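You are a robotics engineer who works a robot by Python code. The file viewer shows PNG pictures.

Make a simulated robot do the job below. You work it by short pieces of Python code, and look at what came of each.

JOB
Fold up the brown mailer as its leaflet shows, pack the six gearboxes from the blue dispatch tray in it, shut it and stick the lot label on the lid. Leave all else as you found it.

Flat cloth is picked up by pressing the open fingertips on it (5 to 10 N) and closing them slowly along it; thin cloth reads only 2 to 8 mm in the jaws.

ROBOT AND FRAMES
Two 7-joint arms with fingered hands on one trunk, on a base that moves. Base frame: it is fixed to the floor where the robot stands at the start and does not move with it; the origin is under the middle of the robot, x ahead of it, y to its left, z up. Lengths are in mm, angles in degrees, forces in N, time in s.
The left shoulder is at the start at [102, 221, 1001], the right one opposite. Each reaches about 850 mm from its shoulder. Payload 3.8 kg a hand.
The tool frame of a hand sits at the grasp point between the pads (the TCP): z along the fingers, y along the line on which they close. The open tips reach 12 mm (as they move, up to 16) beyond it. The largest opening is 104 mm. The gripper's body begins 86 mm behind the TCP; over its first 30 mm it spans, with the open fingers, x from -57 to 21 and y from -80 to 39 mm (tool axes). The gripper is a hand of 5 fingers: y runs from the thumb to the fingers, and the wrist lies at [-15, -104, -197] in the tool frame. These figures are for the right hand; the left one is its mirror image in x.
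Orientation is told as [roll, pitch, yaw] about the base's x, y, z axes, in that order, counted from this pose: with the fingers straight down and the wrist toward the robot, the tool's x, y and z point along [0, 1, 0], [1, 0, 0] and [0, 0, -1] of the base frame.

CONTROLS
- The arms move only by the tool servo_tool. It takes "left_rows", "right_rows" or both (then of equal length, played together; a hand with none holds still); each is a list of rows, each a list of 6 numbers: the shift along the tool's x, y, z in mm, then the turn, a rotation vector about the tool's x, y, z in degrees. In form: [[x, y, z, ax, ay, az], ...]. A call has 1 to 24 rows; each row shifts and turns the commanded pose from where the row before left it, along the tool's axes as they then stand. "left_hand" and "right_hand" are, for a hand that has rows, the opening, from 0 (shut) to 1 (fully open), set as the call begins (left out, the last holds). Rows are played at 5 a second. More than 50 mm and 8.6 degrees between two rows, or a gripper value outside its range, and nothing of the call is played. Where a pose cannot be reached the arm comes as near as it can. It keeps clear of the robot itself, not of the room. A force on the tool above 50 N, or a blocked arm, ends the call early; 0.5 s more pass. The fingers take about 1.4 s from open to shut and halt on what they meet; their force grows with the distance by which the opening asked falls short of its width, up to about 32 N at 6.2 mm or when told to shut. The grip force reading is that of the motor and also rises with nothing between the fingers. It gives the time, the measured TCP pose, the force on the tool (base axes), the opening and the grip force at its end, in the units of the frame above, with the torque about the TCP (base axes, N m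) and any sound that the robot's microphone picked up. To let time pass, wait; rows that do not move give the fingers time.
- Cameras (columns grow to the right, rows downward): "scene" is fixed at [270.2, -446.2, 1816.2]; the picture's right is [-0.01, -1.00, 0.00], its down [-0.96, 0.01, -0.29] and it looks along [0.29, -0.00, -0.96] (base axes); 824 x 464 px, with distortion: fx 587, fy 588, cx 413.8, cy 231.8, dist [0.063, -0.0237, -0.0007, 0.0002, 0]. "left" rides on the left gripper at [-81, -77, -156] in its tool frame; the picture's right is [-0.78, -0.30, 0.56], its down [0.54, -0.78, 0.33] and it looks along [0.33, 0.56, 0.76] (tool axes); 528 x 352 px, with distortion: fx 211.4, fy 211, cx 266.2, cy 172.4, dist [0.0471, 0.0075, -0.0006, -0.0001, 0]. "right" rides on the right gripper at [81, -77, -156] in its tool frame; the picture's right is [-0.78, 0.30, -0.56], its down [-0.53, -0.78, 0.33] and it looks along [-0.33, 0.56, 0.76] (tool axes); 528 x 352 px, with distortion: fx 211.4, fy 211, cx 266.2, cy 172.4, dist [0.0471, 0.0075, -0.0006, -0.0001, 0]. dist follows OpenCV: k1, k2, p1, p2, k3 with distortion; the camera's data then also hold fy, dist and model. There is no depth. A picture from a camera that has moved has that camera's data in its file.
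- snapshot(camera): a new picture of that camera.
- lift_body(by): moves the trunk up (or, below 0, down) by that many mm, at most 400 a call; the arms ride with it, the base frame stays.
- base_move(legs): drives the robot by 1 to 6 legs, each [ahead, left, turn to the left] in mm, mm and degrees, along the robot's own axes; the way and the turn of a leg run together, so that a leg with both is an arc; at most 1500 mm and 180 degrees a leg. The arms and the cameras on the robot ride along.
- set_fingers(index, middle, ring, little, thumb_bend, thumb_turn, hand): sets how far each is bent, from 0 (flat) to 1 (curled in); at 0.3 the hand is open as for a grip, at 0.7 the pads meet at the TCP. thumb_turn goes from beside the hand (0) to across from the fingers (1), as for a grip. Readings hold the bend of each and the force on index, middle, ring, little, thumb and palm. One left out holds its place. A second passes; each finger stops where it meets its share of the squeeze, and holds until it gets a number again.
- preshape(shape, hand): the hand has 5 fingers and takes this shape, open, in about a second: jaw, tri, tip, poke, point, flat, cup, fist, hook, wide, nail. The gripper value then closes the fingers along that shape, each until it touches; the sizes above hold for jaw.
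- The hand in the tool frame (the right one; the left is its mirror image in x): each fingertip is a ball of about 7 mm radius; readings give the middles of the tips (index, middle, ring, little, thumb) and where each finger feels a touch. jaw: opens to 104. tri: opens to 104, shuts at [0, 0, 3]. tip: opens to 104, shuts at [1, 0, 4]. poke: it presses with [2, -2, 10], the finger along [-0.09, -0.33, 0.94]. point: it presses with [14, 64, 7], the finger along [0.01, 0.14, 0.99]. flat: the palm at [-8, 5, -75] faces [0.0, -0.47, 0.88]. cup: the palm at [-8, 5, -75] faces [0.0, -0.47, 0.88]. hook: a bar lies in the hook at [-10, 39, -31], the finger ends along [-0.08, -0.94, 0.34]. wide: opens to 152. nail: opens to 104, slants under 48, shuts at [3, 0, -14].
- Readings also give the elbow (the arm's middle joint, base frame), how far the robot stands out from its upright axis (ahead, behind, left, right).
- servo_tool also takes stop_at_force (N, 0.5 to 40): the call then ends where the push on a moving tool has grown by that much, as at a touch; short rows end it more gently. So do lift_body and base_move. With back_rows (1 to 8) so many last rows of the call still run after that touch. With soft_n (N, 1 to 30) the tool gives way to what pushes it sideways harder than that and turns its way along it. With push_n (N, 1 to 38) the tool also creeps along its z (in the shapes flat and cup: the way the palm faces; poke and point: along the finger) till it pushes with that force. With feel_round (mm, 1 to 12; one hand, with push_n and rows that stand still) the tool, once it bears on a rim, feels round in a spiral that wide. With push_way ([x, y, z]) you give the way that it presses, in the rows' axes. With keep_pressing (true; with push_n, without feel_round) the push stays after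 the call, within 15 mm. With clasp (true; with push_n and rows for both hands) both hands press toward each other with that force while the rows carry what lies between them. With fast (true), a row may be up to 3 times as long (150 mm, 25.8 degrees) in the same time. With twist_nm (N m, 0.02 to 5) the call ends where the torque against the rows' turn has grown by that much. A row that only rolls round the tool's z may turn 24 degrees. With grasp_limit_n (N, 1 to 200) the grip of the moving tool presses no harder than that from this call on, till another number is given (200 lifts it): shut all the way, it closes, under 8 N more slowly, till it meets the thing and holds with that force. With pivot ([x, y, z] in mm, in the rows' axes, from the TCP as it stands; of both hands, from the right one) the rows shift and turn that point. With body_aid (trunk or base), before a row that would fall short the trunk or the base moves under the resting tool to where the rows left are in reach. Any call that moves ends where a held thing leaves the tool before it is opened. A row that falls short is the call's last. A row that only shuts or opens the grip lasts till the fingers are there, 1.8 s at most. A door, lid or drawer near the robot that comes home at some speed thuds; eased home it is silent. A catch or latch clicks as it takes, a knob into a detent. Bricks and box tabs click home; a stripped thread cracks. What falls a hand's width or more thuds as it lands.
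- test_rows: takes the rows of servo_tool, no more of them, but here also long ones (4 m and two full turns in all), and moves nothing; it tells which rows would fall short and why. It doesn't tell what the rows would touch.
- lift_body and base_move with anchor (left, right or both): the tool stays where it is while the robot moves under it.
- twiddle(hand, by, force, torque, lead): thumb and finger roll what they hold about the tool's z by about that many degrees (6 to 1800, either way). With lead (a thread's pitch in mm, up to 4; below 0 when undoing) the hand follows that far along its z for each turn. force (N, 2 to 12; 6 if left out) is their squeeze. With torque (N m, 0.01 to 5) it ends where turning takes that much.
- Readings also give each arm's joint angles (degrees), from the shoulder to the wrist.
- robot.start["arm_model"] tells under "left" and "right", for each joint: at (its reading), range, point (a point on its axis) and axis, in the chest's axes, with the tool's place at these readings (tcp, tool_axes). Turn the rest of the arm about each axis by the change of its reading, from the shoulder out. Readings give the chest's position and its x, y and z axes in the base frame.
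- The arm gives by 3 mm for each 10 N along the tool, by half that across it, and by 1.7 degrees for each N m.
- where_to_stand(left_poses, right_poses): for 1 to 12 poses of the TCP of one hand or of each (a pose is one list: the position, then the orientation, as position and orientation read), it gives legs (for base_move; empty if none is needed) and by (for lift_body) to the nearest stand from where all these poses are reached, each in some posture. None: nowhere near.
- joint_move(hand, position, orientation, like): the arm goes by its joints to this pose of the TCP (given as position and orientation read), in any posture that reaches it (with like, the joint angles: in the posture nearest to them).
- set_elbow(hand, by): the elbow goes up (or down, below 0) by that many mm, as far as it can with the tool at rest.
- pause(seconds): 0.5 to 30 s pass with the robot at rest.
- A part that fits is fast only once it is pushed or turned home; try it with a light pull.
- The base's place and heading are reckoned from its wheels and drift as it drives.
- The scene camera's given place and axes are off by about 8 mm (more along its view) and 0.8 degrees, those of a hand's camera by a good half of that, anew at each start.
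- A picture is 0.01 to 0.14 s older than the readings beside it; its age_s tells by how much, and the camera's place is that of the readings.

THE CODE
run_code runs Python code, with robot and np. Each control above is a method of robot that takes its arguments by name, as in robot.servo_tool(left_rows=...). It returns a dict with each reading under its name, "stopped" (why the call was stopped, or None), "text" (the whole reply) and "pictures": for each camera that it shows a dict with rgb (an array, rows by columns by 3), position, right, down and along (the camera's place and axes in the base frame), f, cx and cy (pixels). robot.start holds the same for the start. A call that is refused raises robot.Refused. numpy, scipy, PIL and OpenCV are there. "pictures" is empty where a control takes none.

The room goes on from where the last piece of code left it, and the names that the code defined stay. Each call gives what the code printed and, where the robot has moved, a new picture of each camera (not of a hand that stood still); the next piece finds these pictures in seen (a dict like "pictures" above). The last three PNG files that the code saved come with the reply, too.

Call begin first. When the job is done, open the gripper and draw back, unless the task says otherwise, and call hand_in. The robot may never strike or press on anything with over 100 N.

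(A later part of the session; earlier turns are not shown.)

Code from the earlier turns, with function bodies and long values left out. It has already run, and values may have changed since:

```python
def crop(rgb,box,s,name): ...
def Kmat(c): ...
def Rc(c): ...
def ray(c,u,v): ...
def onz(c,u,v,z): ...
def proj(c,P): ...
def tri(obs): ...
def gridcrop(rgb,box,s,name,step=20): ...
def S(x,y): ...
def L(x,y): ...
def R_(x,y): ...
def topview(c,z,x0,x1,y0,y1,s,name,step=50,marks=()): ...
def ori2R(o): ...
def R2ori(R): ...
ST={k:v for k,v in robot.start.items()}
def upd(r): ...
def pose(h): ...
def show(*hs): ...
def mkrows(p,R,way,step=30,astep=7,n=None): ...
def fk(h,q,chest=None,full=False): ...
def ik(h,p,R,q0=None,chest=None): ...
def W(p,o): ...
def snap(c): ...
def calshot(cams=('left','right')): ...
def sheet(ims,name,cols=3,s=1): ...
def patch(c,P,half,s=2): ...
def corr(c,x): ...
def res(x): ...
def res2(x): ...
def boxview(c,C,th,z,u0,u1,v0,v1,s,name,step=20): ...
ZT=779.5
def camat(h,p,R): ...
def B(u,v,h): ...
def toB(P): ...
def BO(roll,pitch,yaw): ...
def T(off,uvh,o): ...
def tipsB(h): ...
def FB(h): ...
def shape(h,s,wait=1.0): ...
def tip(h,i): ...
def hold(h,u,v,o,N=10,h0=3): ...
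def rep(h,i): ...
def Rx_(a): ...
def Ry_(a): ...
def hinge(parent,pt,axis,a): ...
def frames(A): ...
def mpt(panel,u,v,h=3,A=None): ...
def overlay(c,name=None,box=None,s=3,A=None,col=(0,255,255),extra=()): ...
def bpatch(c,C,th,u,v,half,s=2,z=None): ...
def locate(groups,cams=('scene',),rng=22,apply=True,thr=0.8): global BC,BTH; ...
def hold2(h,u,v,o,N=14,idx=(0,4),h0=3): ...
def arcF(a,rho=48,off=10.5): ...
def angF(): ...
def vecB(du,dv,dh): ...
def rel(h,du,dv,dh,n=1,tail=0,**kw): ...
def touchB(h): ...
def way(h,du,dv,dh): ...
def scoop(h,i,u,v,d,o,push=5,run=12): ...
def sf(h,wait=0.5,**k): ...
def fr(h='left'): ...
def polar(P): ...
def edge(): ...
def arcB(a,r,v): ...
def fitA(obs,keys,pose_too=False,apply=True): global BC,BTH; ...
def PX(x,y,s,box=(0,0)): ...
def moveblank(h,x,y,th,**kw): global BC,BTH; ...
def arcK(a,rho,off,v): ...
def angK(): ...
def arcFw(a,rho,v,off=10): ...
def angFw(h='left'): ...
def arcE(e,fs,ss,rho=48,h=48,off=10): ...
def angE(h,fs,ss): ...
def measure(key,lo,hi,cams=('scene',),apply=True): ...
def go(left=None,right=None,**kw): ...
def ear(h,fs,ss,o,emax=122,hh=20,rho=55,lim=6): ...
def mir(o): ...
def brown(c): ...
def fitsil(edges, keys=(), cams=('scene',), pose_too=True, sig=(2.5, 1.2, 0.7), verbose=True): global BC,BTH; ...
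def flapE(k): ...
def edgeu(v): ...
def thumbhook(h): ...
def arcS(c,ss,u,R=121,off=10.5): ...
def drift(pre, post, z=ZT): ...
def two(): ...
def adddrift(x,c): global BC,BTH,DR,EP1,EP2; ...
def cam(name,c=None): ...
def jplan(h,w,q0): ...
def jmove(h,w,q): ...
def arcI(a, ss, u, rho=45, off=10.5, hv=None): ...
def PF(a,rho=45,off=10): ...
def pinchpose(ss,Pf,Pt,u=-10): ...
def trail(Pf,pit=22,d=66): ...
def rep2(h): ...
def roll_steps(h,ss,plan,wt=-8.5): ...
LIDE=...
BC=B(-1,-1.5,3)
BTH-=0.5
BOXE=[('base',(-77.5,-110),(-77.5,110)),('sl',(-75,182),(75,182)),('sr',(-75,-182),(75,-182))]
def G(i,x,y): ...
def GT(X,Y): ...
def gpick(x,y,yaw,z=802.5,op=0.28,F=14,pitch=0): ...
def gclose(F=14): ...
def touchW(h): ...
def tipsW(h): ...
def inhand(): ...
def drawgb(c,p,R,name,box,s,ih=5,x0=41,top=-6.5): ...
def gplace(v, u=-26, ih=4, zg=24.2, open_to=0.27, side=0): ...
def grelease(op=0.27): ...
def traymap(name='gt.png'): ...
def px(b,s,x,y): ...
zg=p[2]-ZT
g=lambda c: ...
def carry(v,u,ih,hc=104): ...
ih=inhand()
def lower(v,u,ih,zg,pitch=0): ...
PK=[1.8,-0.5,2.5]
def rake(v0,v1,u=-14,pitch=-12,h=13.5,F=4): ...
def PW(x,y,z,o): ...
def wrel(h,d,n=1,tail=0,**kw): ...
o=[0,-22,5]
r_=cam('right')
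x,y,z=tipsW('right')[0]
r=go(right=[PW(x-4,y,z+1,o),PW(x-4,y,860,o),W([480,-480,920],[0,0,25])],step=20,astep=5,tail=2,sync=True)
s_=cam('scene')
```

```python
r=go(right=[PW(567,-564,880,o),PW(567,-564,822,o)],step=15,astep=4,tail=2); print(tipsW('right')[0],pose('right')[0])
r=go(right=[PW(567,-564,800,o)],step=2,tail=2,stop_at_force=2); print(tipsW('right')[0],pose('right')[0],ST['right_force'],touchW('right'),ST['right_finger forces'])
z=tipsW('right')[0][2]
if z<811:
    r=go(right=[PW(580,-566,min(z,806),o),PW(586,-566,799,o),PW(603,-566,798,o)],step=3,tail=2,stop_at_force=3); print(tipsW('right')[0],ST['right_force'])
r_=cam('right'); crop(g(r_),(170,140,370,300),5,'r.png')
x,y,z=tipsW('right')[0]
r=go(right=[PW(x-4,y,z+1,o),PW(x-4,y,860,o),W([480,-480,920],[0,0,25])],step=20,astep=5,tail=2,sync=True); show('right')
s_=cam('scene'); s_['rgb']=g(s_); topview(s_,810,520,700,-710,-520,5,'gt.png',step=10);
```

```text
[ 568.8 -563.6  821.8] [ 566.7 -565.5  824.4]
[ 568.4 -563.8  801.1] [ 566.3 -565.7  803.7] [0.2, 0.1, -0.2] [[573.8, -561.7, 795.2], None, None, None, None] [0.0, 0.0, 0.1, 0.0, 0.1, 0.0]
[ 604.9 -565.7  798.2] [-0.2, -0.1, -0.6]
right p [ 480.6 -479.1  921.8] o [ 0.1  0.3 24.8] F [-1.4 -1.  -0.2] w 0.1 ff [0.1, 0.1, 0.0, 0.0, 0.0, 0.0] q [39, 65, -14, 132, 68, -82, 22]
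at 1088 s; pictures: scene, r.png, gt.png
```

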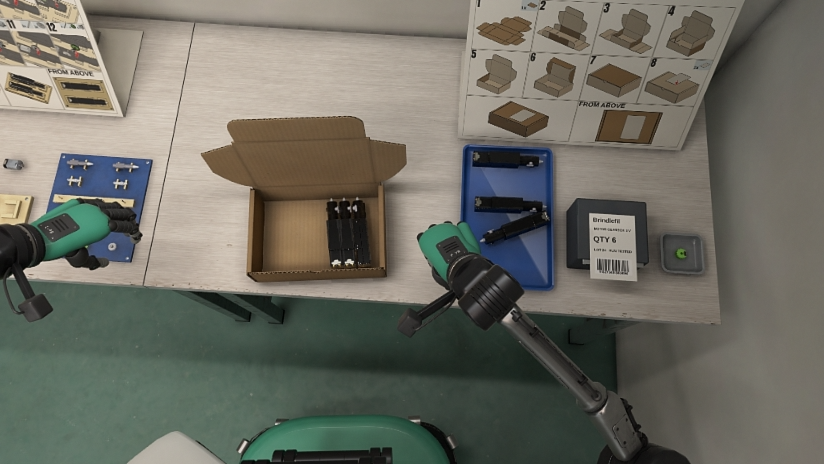

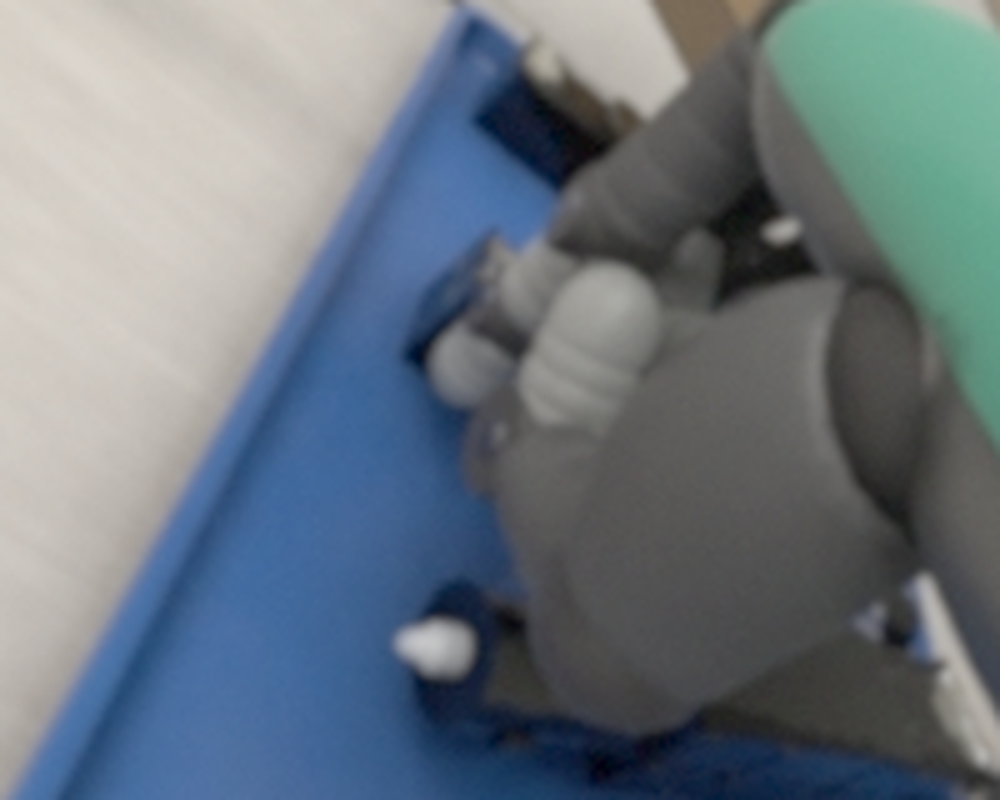

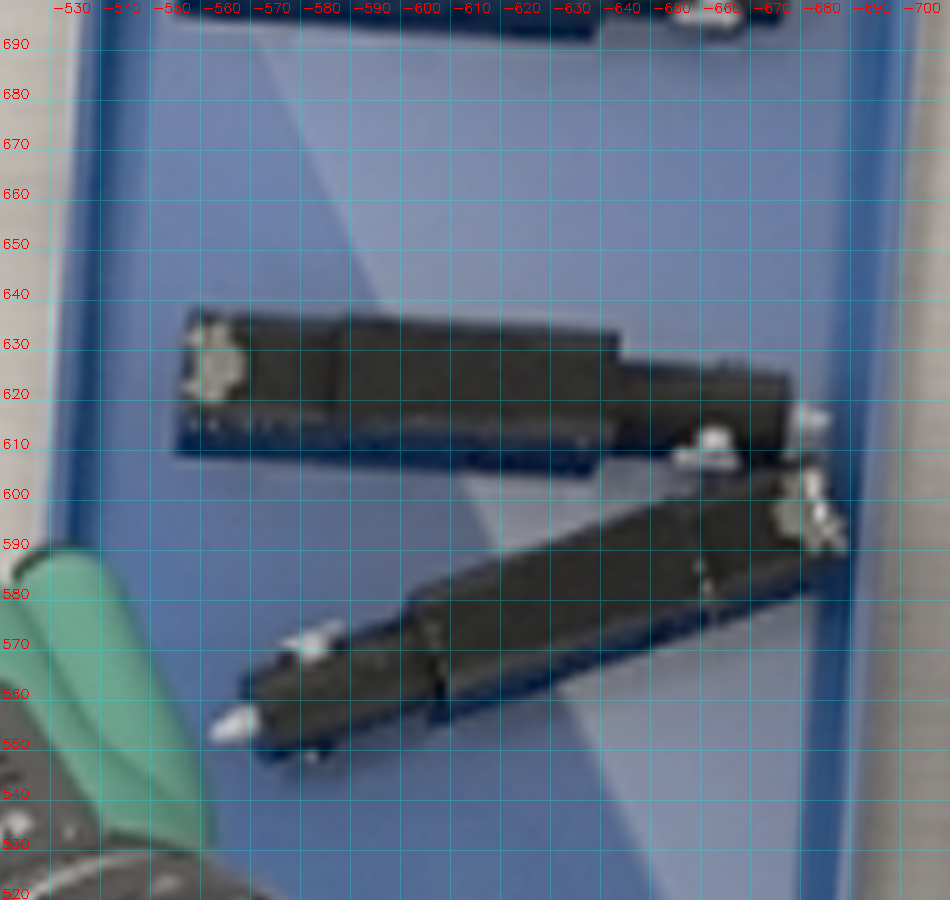

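```python
def deep(x,y,yaw,op=0.30,z=797.5,F=20):
    global zg,ih
    r=go(right=[W([x,y,875],[0,0,yaw])],right_hand=op,grasp_limit_n=200,step=20,astep=5,tail=1)
    r=go(right=W([x,y,826],[0,0,yaw]),step=15,tail=2)
    r=go(right=W([x,y,z],[0,0,yaw]),step=3,stop_at_force=3,tail=2); show('right')
    if pose('right')[0][2]>z+3.5: print('high',touchW('right')); return False
    ST['right_touch']=None; gclose(F); ih=inhand(); p,R=pose('right'); zg=p[2]-ZT; print('zg',zg,'ih',ih)
    ca=cam('right')
    r=go(right=[(p+[0,0,12],R)],step=4,sync=True,tail=1); upd(robot.pause(seconds=2)); show('right'); ih=inhand(); print(ih)
    cb=cam('right'); crop(np.hstack([g(ca)[150:290,200:350],g(cb)[150:290,200:350]]),(0,0,300,140),5,'r.png'); return True
shape('right','jaw',0.5)
r=go(right=W([580,-560,900],[0,0,10]),step=20,astep=5,right_hand=0.3,tail=1)
print(deep(624,-600,3.5))
```

```text
right jaw [[6.2, 53.8, 4.3], [-10.5, 59.5, 4.1], [-26.3, 60.7, -0.6], [-42.9, 57.1, -19.4], [0.0, -59.2, 1.2]]
right p [ 624.9 -600.4  799.2] o [0.  0.1 3.4] F [-0.4  0.1  0.4] w 30.2 ff [0.0, 0.1, 0.0, 0.1, 0.0, 0.0] q [43, 53, -24, 95, 49, -67, 17]
15.1 [11.7, 4.3, 2.9, 0.0, 18.7, 0.1] [[6.0, 17.6, 4.2], [-11.5, 15.3, 4.1], [-27.9, 11.4, 0.3], [-42.7, 12.1, -11.7], [0.4, -16.3, 2.4]] [-1.5, 0.6, 0.0] [[5.9, 13.2, 3.5], [-9.9, 10.0, 3.9], [-26.8, 7.0, 0.3], None, [0.3, -11.4, 3.2]]
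zg 20.0 ih 10.728235189832724
right p [ 624.5 -600.6  810. ] o [0.  0.1 3.4] F [-0.3 -0.2 -1.3] w 15.2 ff [11.0, 4.7, 4.3, 0.0, 20.1, 0.0] q [44, 53, -24, 96, 49, -69, 17]
12.87995032517524
True
at 1102 s; pictures: scene, right, r.png
```

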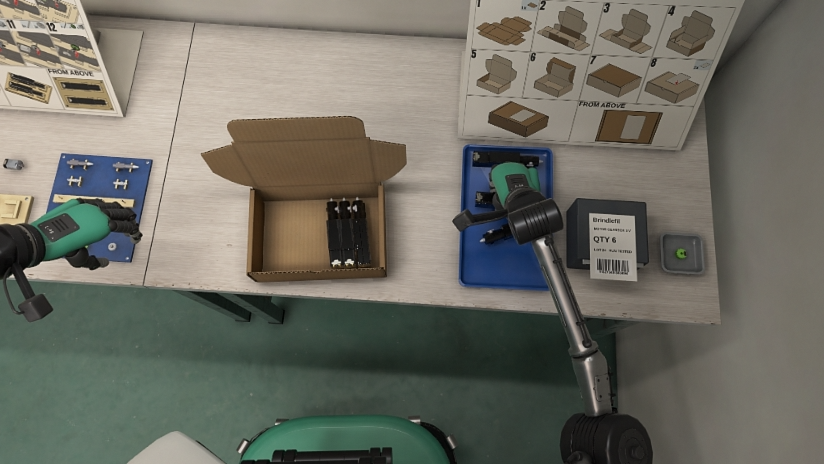

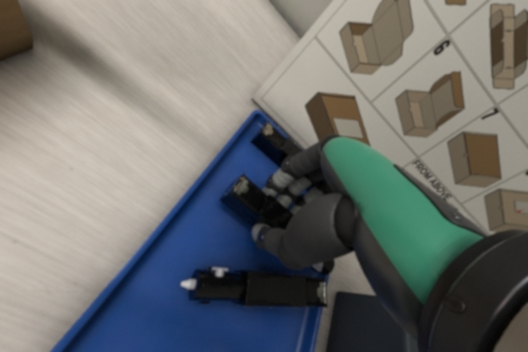

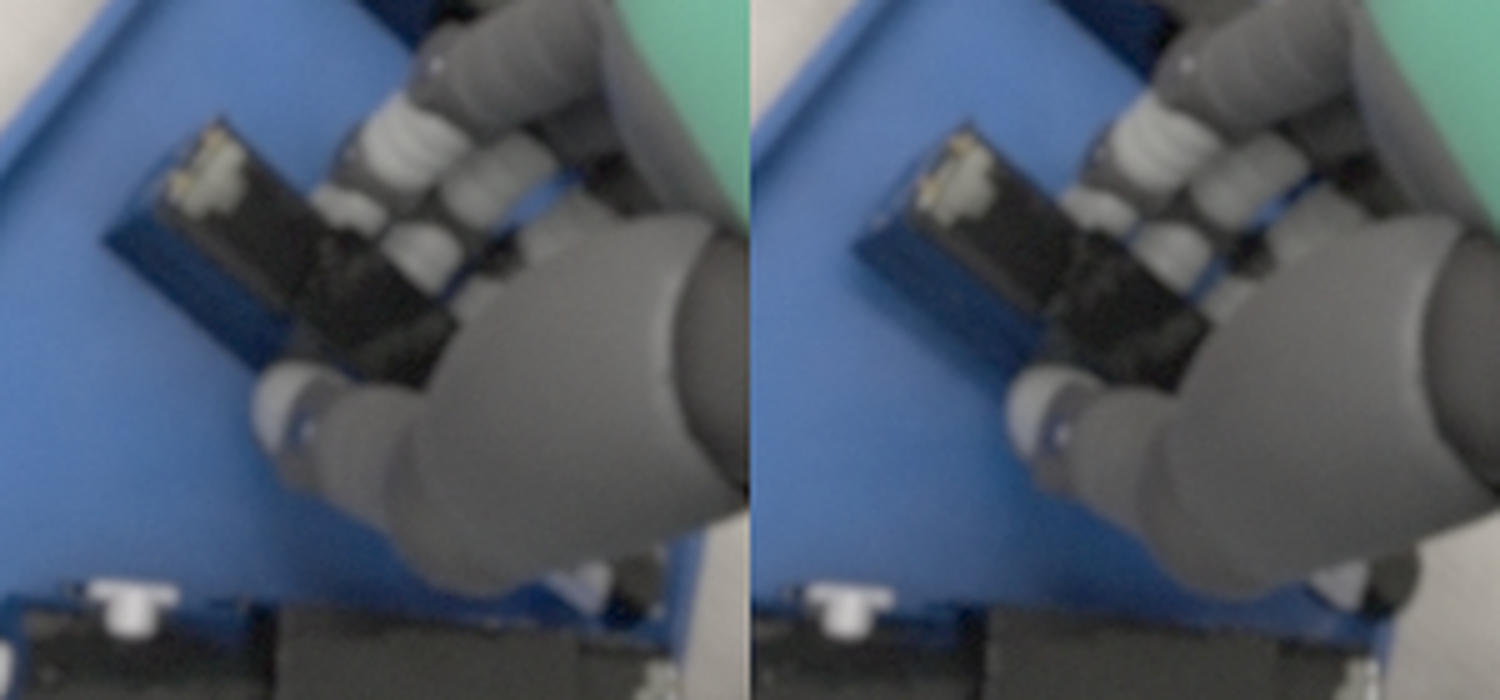

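```python
ih=10.5
ok=carry(27,-20,ih); print(ok,inhand())
s_=cam('scene'); p,R=pose('right')
drawgb(s_,p,R,'d1.png',(240,160,420,300),5,ih=ih,x0=42,top=-9)
r_=cam('right'); r_['rgb']=g(r_); drawgb(r_,p,R,'d2.png',(170,110,400,310),4,ih=ih,x0=42,top=-9)
```

```text
15.2 [11.0, 4.7, 4.3, 0.0, 19.9, 0.1] [47.2, 53.8, -23.1, 97.5, 51.2, -73.7, 16.9]
15.0 [10.2, 4.3, 4.5, 0.1, 18.9, 0.1] [38.3, 64.1, -14.9, 110.8, 83.4, -74.6, -18.0]
15.0 [10.0, 4.3, 4.4, 0.1, 18.7, 0.0] [56.5, 46.9, -27.8, 97.2, 88.2, -89.9, -43.7]
14.6 [10.8, 4.5, 3.3, 0.0, 18.5, 0.1] [71.3, 15.8, -44.4, 80.2, 81.9, -93.4, -51.4]
True 8.278374302743499
at 1112 s; pictures: scene, right, d1.png, d2.png
```

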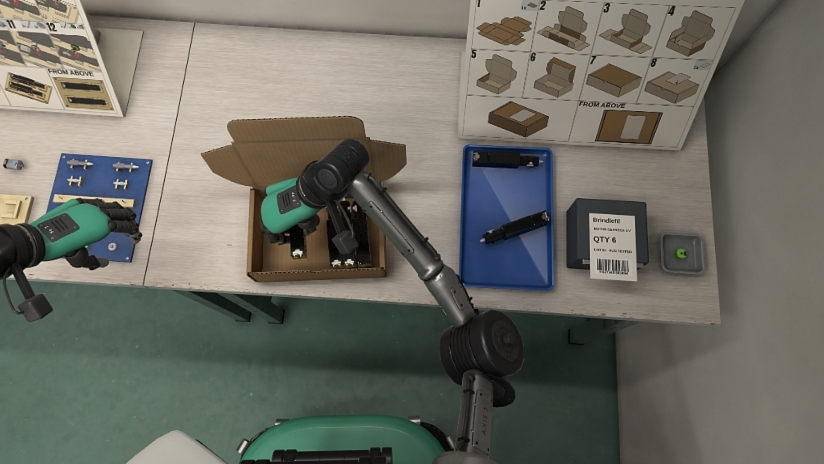

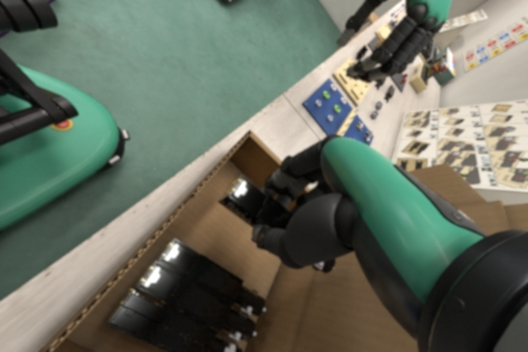

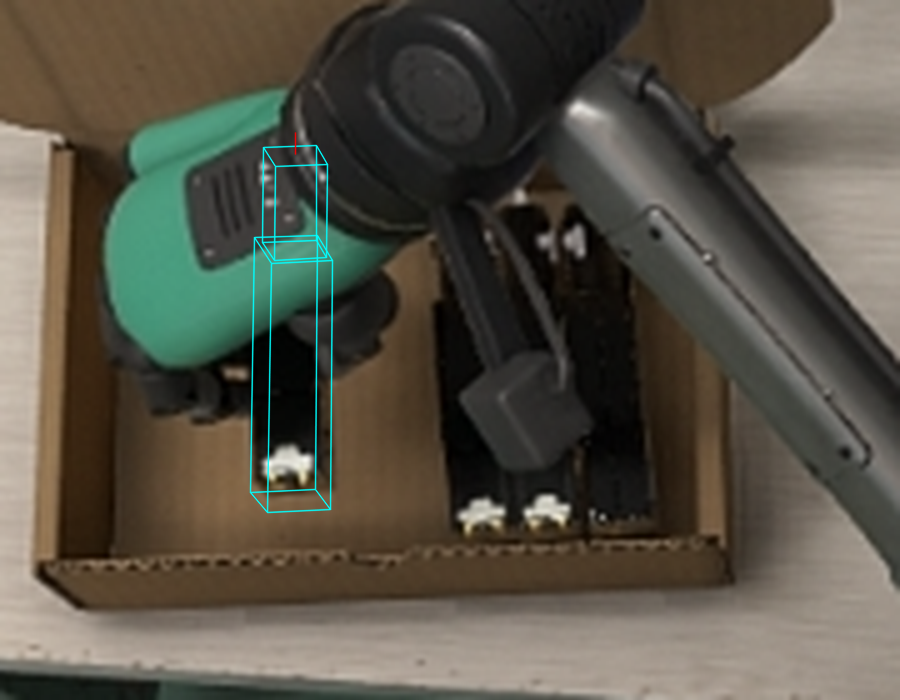

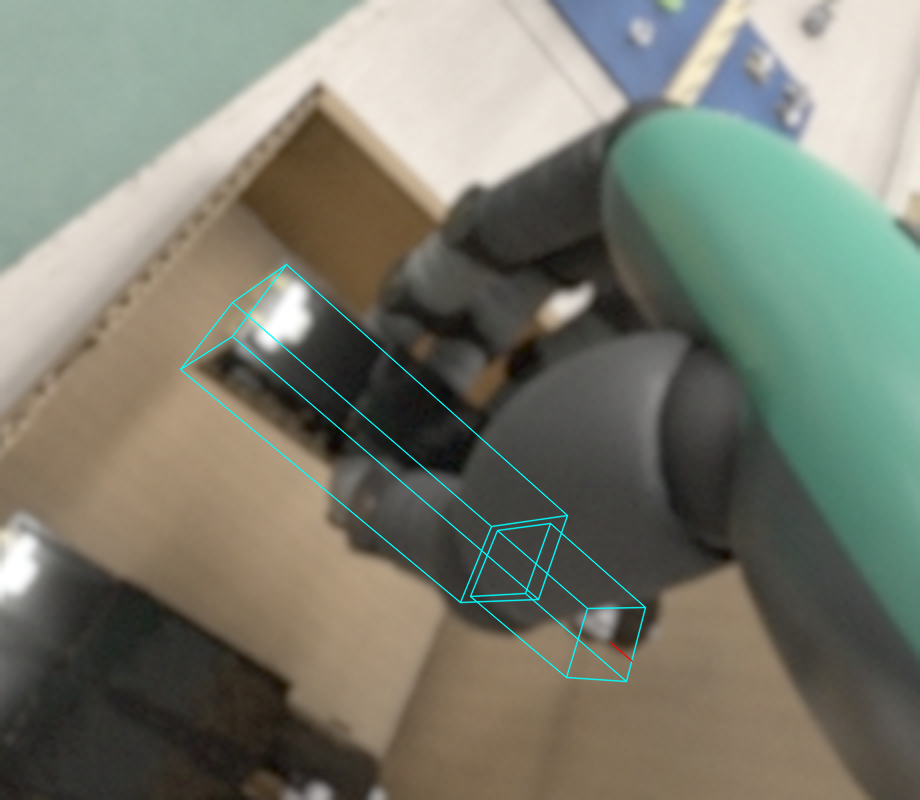

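```python
ok=lower(27,-22,8.5,zg)
if ok:
    grelease(0.27)
    shape('right','poke',0.5)
    s_=cam('scene'); boxview(s_,BC,BTH,808,-100,100,-130,130,4,'bv.png')
    r_=cam('right'); crop(g(r_),(120,150,340,350),4,'r.png')
```

```text
STOPPED: stopped in row 11 (right hand): the force on the tool changed by as much as was asked; the commanded pose now lies on the row's line, as far along as the tool got
down [-22.3  27.8  17.1] [-0.1  0.3 -1.2] [11.1, 4.2, 3.0, 0.0, 18.1, 0.0] stopped in row 11 (right hand): the force on the tool changed by as much as was asked; the commanded pose now lies on the row's line, as far along as the tool got
released 26.7 [0.0, 0.0, 0.0, 0.0, 0.1, 0.0] [-0.8  0.3  0. ]
right poke [[3.1, -1.0, 3.5], [-8.9, -3.6, -46.8], [-24.5, -7.3, -55.2], [-36.3, -9.7, -62.0], [6.7, -2.6, -40.4]]
at 1124 s; pictures: scene, right, bv.png, r.png
```

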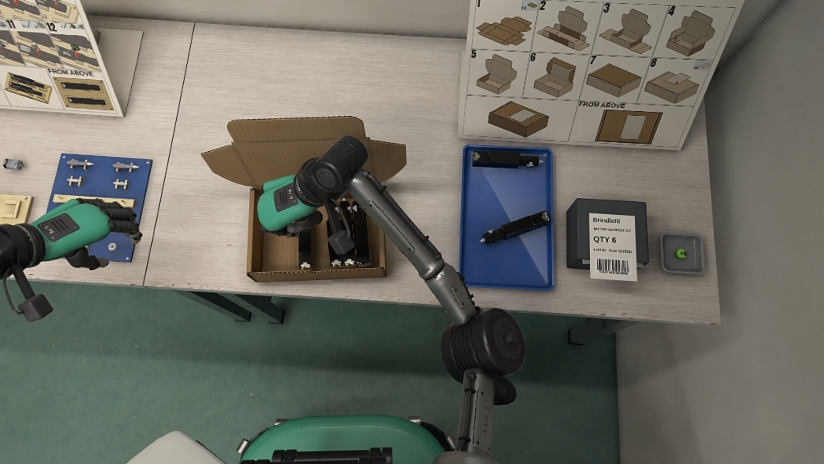

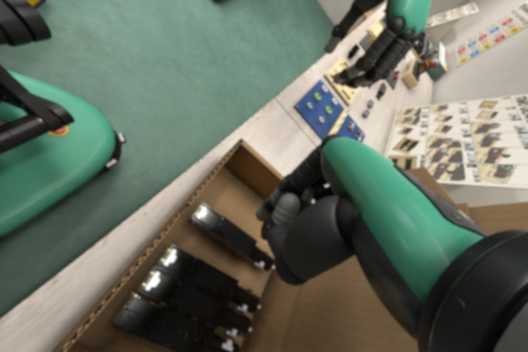

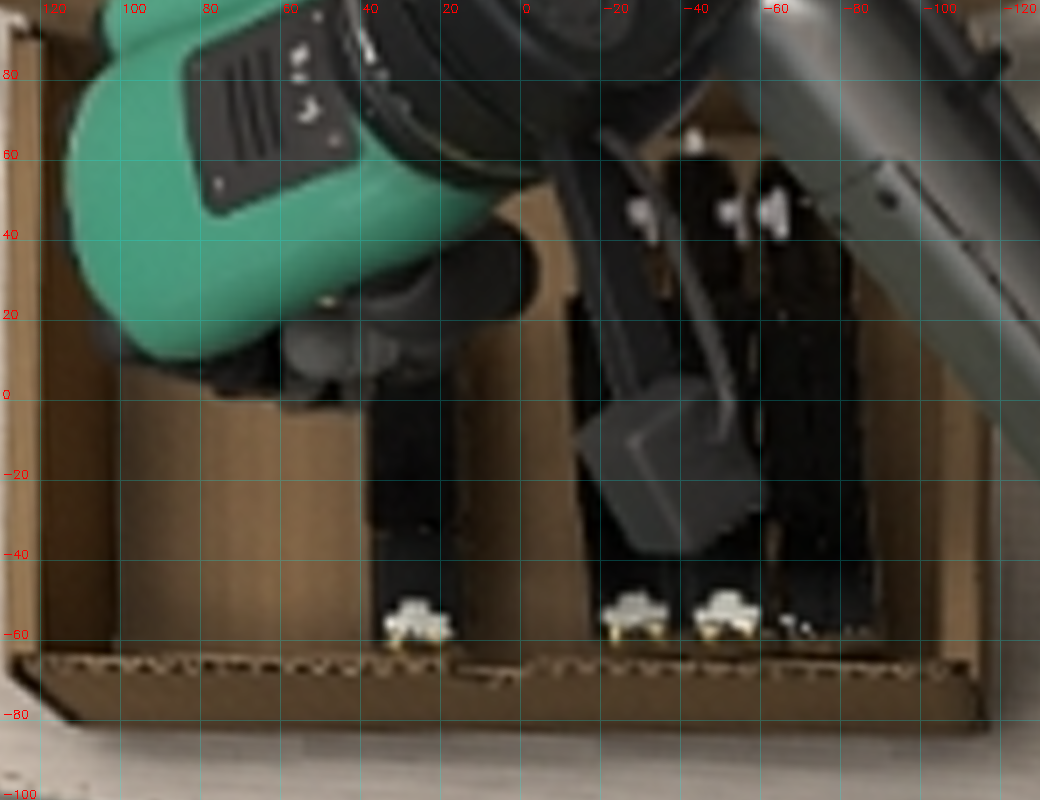

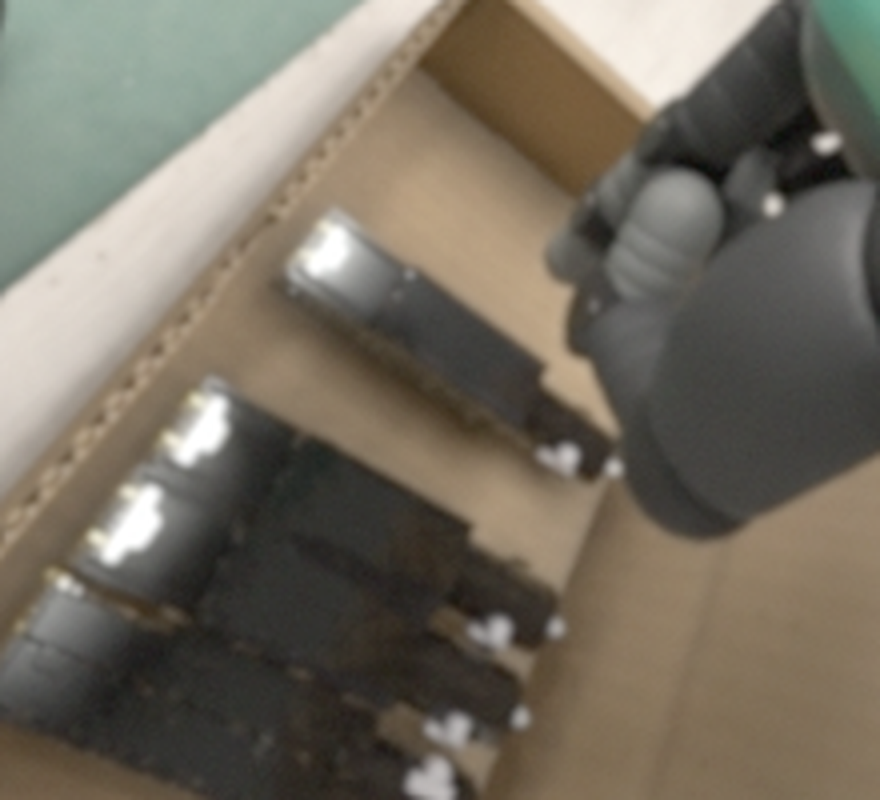

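```python
def rake(v0,v1,u=-4,pitch=-12,h=13.5,F=4,roll=0,more=None):
    o=(roll,pitch,90)
    r=go(right=[T(PK,(u,v0,100),o),T(PK,(u,v0,40),o)],step=12,astep=4,tail=1,stop_at_force=4)
    if r['stopped']: rep2('right'); return
    r=go(right=[T(PK,(u,v0,h),o)],step=4,tail=1,stop_at_force=3); print(tipsB('right')[0])
    if r['stopped']: rep2('right'); return
    r=go(right=[T(PK,(u,v1,h),o)],step=4,tail=2,stop_at_force=F); print(tipsB('right')[0],FB('right'),ST['right_finger forces'])
    if more and not r['stopped']:
        u,v2=more
        r=go(right=[T(PK,(u-15,v1+6,h),o),T(PK,(u,v1+7,h),o),T(PK,(u,v2,h),o)],step=4,tail=2,stop_at_force=F); print(tipsB('right')[0],FB('right'),ST['right_finger forces'])
    u,v=tipsB('right')[0][:2]
    go(right=[T(PK,(u,v+5,h+2),o),T(PK,(u,v+5,100),o)],step=15,tail=1,sync=True)
rake(52,14,u=-3,roll=-14,more=(16,9.5))
r=go(right=W([500,-500,935],[0,0,50]),step=20,astep=5,tail=2); show('right')
fitsil(BOXE+LIDE,keys=('lid',))
s_=cam('scene'); boxview(s_,BC,BTH,808,-100,100,-130,130,4,'bv.png');
```

```text
[-3.3 51.1 12.6]
[-2.3 16.5 15. ] [-0.7  0.5  1.2] [0.0, 0.1, 0.1, 0.1, 0.0, 0.0]
[17.6  8.2 14.5] [ 1.  -0.1  0. ] [0.6, 0.1, 0.0, 0.1, 0.0, 0.0]
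right p [ 501.5 -498.1  935. ] o [-0.2  0.  49.5] F [-0.1  0.2  0.3] w 0.0 ff [0.0, 0.0, 0.1, 0.1, 0.0, 0.0] q [44, 61, -13, 118, 85, -84, -12]
box [ 571.9 -276.8  782.6] 1.58 {'lid': -6.5} score 0.253
at 1140 s; pictures: scene, right, bv.png
```

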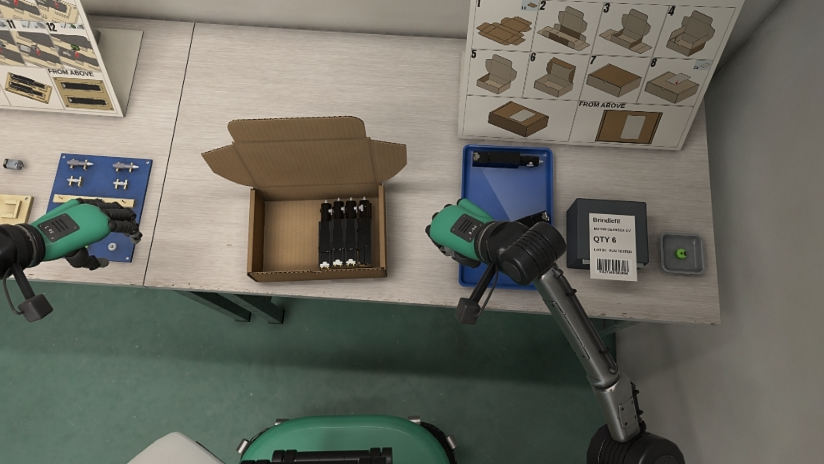

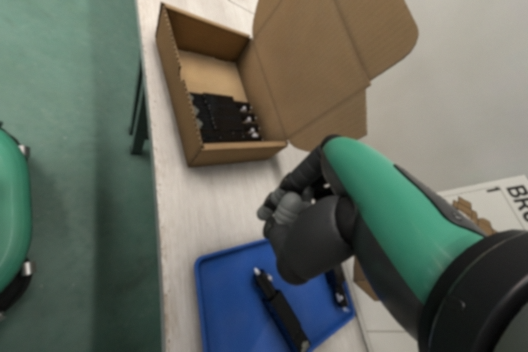

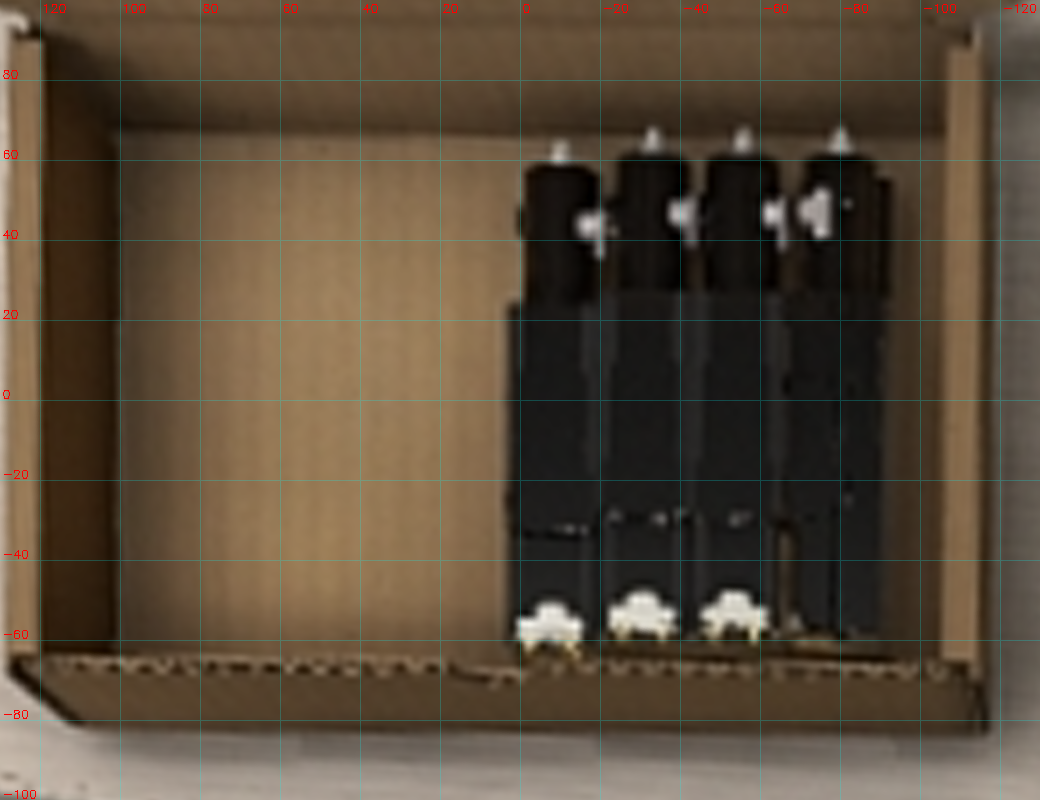

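```python
o=[0,-22,-2]
r=go(right=[W([600,-560,900],[0,-10,10]),PW(700,-570,860,o),PW(731,-570,830,o)],step=15,astep=4,tail=2,stop_at_force=4); print(tipsW('right')[0],'out of reach' in r['text'])
assert not r['stopped']
r=go(right=[PW(732,-570,806,o)],step=2,tail=2,stop_at_force=2); print(tipsW('right')[0],ST['right_force'],touchW('right'),ST['right_finger forces'])
r_=cam('right'); crop(g(r_),(170,120,370,280),5,'r.png')
```

```text
[ 730.9 -570.5  830.4] False
[ 732.9 -569.5  806.9] [-0.5, -0.6, 0.1] [None, None, None, None, [704.3, -566.2, 817.5]] [0.0, 0.0, 0.0, 0.0, 0.0, 0.0]
at 1155 s; pictures: scene, right, r.png
```

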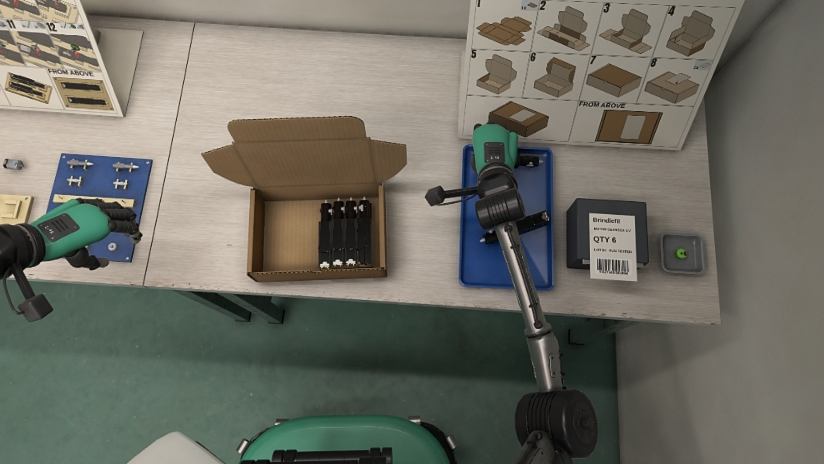

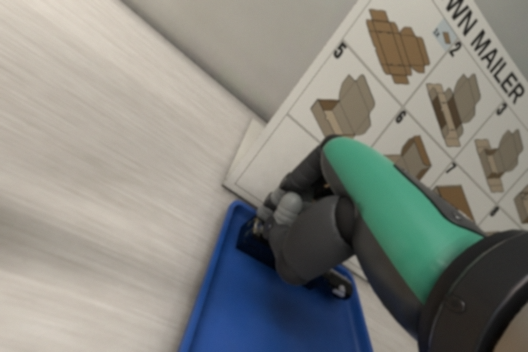

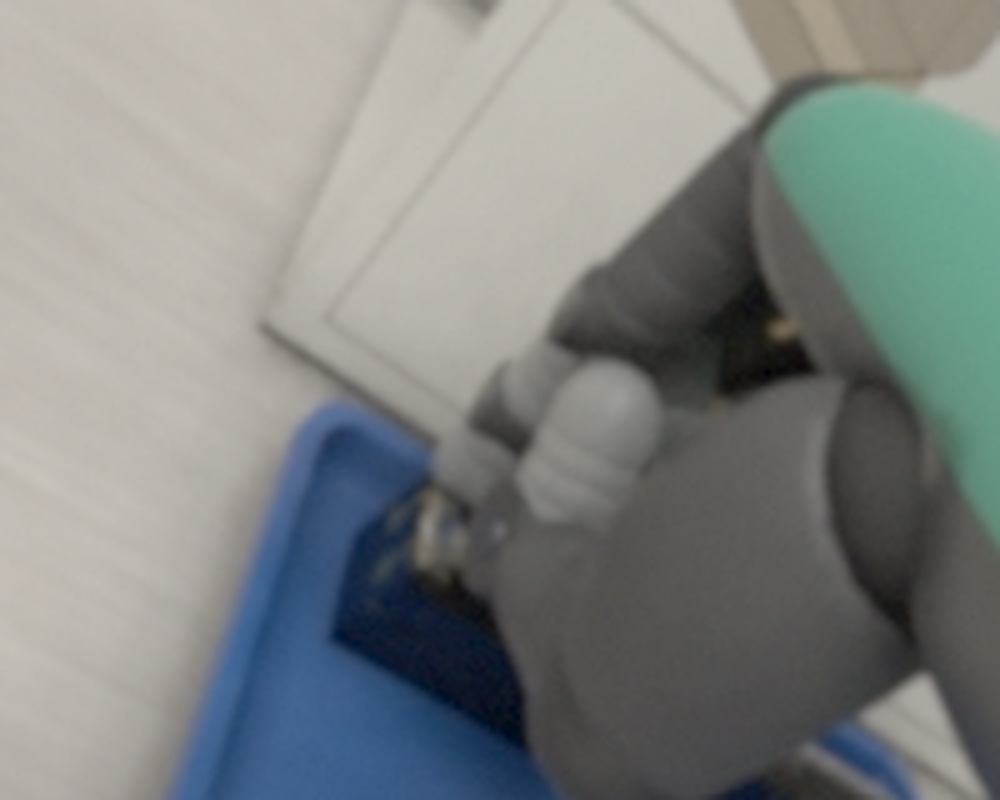

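```python
o2=[0,-12,-2]
r=go(right=[PW(724,-570,805,o),PW(718,-570,801,o2),PW(708,-570,799,o2)],step=3,astep=3,tail=1,stop_at_force=3); print(tipsW('right')[0],ST['right_force'])
if not r['stopped']:
    r=go(right=[PW(716,-572,815,o2),PW(727,-628,822,o2),PW(726,-628,806,o2)],step=5,tail=1,stop_at_force=2.5); print(tipsW('right')[0],ST['right_force'])
    r_=cam('right'); crop(g(r_),(170,120,370,320),5,'r.png')
    if tipsW('right')[0][2]<812:
        r=go(right=[PW(720,-628,802,o2),PW(712,-627,797,o2),PW(680,-625,797,o2)],step=3,tail=2,stop_at_force=3); print(tipsW('right')[0],ST['right_force'])
x,y,z=tipsW('right')[0]
r=go(right=[PW(x+3,y,z+1,o2),PW(x+3,y,860,o2),W([480,-480,920],[0,0,25])],step=20,astep=5,tail=2,sync=True); show('right')
s_=cam('scene'); s_['rgb']=g(s_); topview(s_,810,520,760,-710,-520,4,'gt.png',step=10);
```

```text
[ 707.2 -571.   799.5] [0.7, -0.3, -0.3]
[ 729.8 -626.7  806.4] [0.4, 0.5, 0.6]
[ 683.9 -622.4  799. ] [-0.9, 0.4, 0.5]
right p [ 479.5 -479.2  918.5] o [ 0.1  0.  24.8] F [-0.3  0.2 -0.3] w 0.0 ff [0.0, 0.0, 0.0, 0.0, 0.0, 0.1] q [37, 63, -12, 132, 67, -82, 21]
at 1170 s; pictures: scene, right, r.png, gt.png
```

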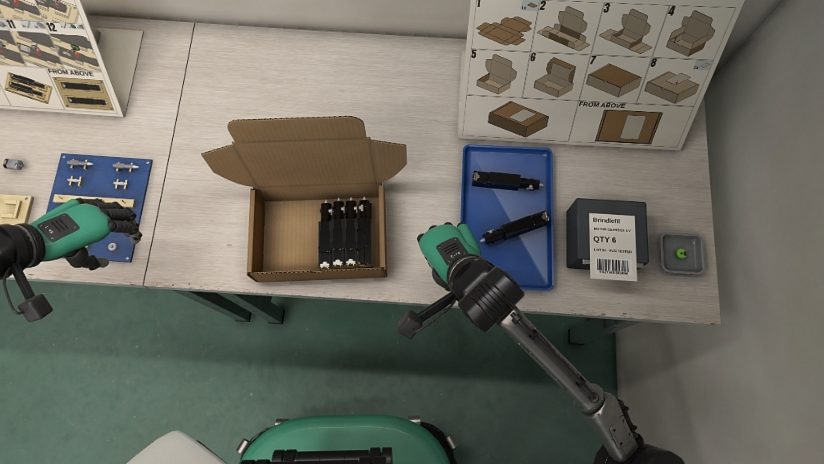

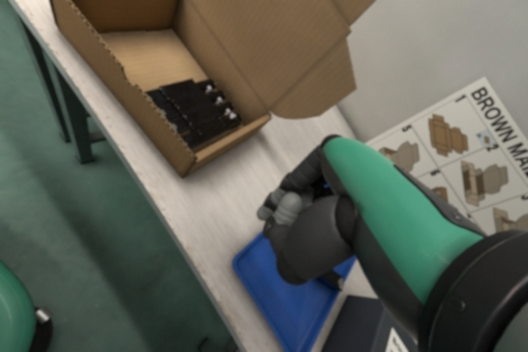

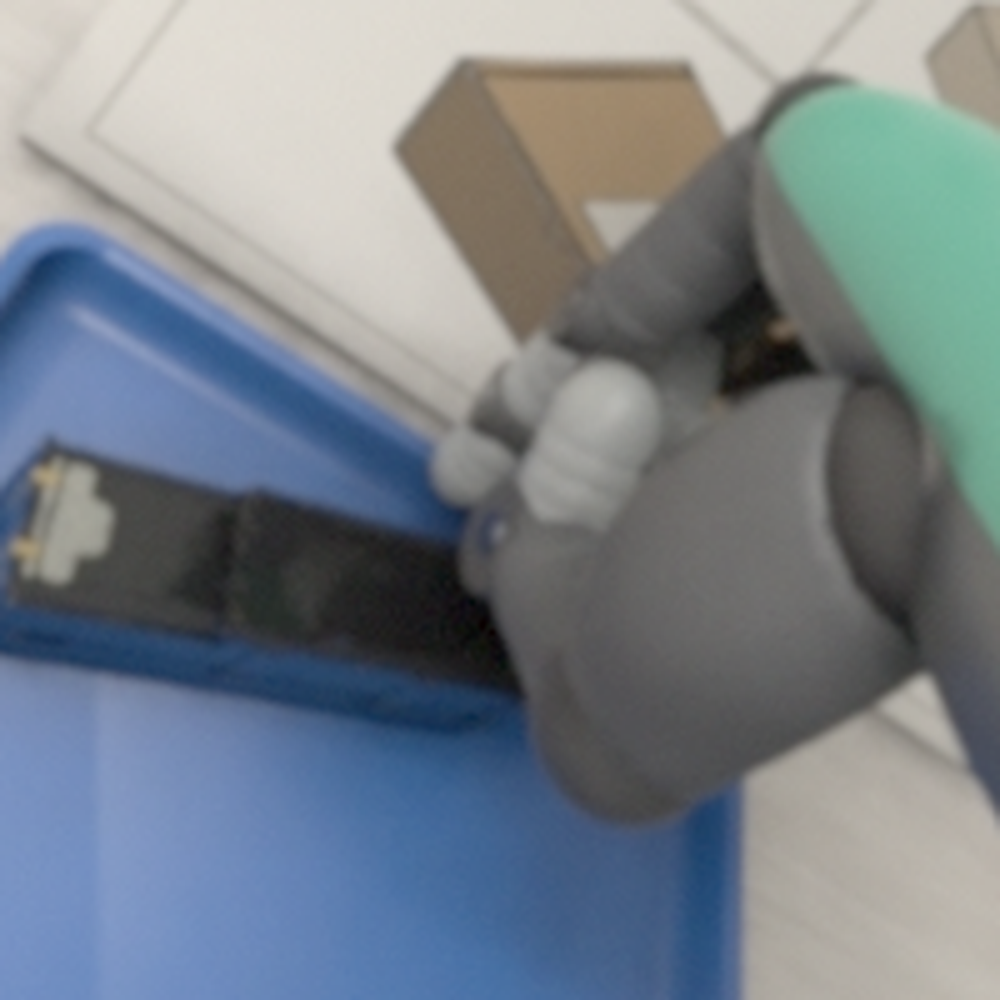

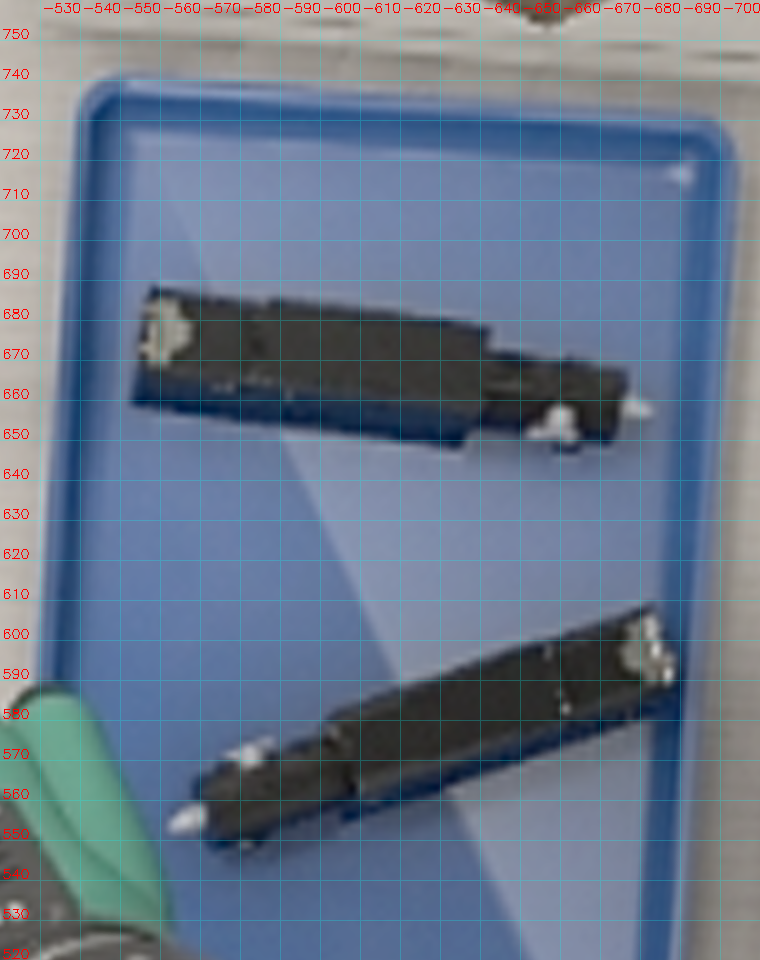

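```python
shape('right','jaw',0.5)
r=go(right=W([560,-600,900],[0,0,27]),step=20,astep=5,right_hand=0.32,tail=1)
print(deep(574,-620.5,27,op=0.32))
```

```text
right jaw [[5.7, 56.4, 2.2], [-11.0, 58.8, 3.6], [-26.7, 58.7, 0.6], [-43.0, 56.9, -19.7], [0.7, -59.6, 1.3]]
right p [ 573.  -619.6  797.4] o [ 0.2  0.2 26.9] F [0.  0.6 0.8] w 32.8 ff [0.6, 0.0, 0.0, 0.1, 0.0, 0.0] q [30, 59, -12, 97, 71, -65, -16]
15.5 [12.0, 4.7, 2.6, 0.0, 18.5, 0.0] [[7.1, 15.7, 3.7], [-11.6, 13.6, 3.5], [-27.5, 11.8, 0.4], [-43.0, 11.1, -12.0], [0.8, -17.3, 2.9]] [1.3, -1.0, 0.8] [[7.9, 13.1, 5.3], [-9.8, 9.3, 4.0], [-26.8, 7.0, 0.0], None, [-0.4, -11.9, 2.7]]
zg 18.399999999999977 ih 9.985124862187584
right p [ 574.2 -620.3  806.8] o [ 0.2  0.3 26.9] F [ 0.3  0.5 -0.2] w 15.1 ff [11.0, 4.7, 2.8, 0.0, 18.5, 0.0] q [31, 60, -12, 98, 72, -67, -15]
7.838389775798417
True
at 1184 s; pictures: scene, right, r.png
```

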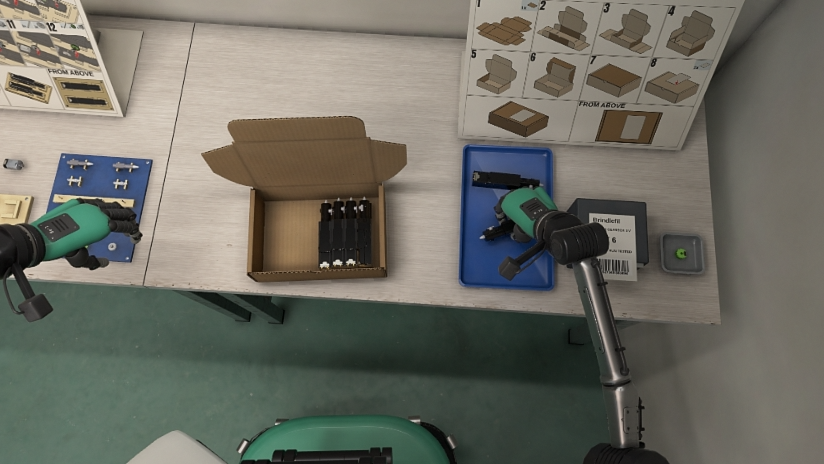

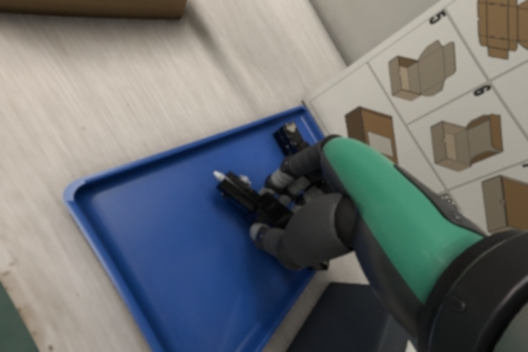

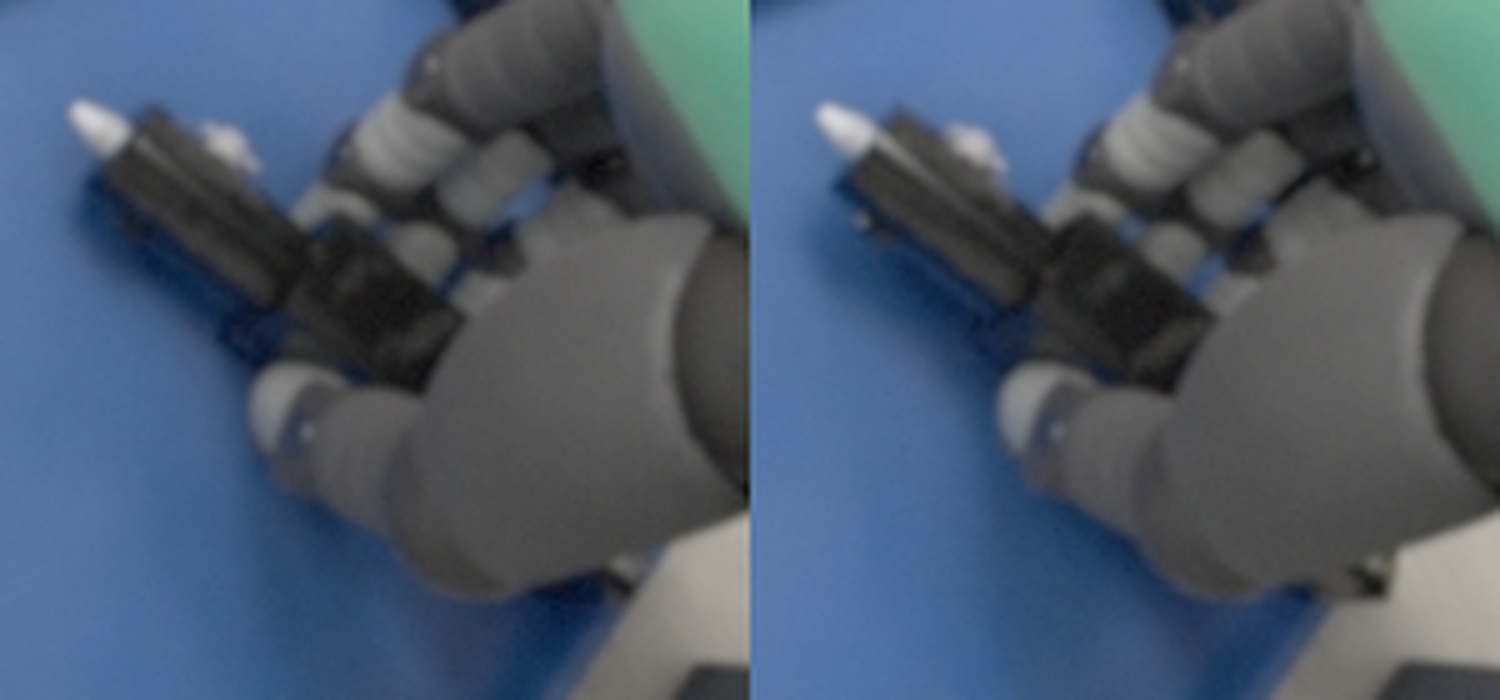

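```python
ih=8
ok=carry(42,-5,ih); print(ok,inhand())
s_=cam('scene'); p,R=pose('right'); r_=cam('right')
crop(s_['rgb'],(240,160,420,300),5,'d1.png'); crop(g(r_),(170,110,400,310),4,'d2.png')
```

```text
15.2 [10.6, 5.3, 2.4, 0.0, 18.0, 0.0] [35.2, 61.1, -10.6, 99.5, 73.6, -71.7, -13.0]
15.2 [10.4, 5.2, 2.5, 0.0, 18.1, 0.1] [37.5, 60.5, -11.9, 110.5, 80.5, -78.1, -18.0]
14.9 [11.1, 4.8, 2.9, 0.0, 18.6, 0.0] [58.0, 43.2, -26.7, 92.9, 85.4, -91.8, -45.9]
14.9 [11.5, 4.6, 2.2, 0.0, 18.3, 0.1] [72.4, 11.9, -43.4, 75.2, 78.2, -92.5, -51.1]
True 9.3288152762698
at 1193 s; pictures: scene, right, d1.png, d2.png
```

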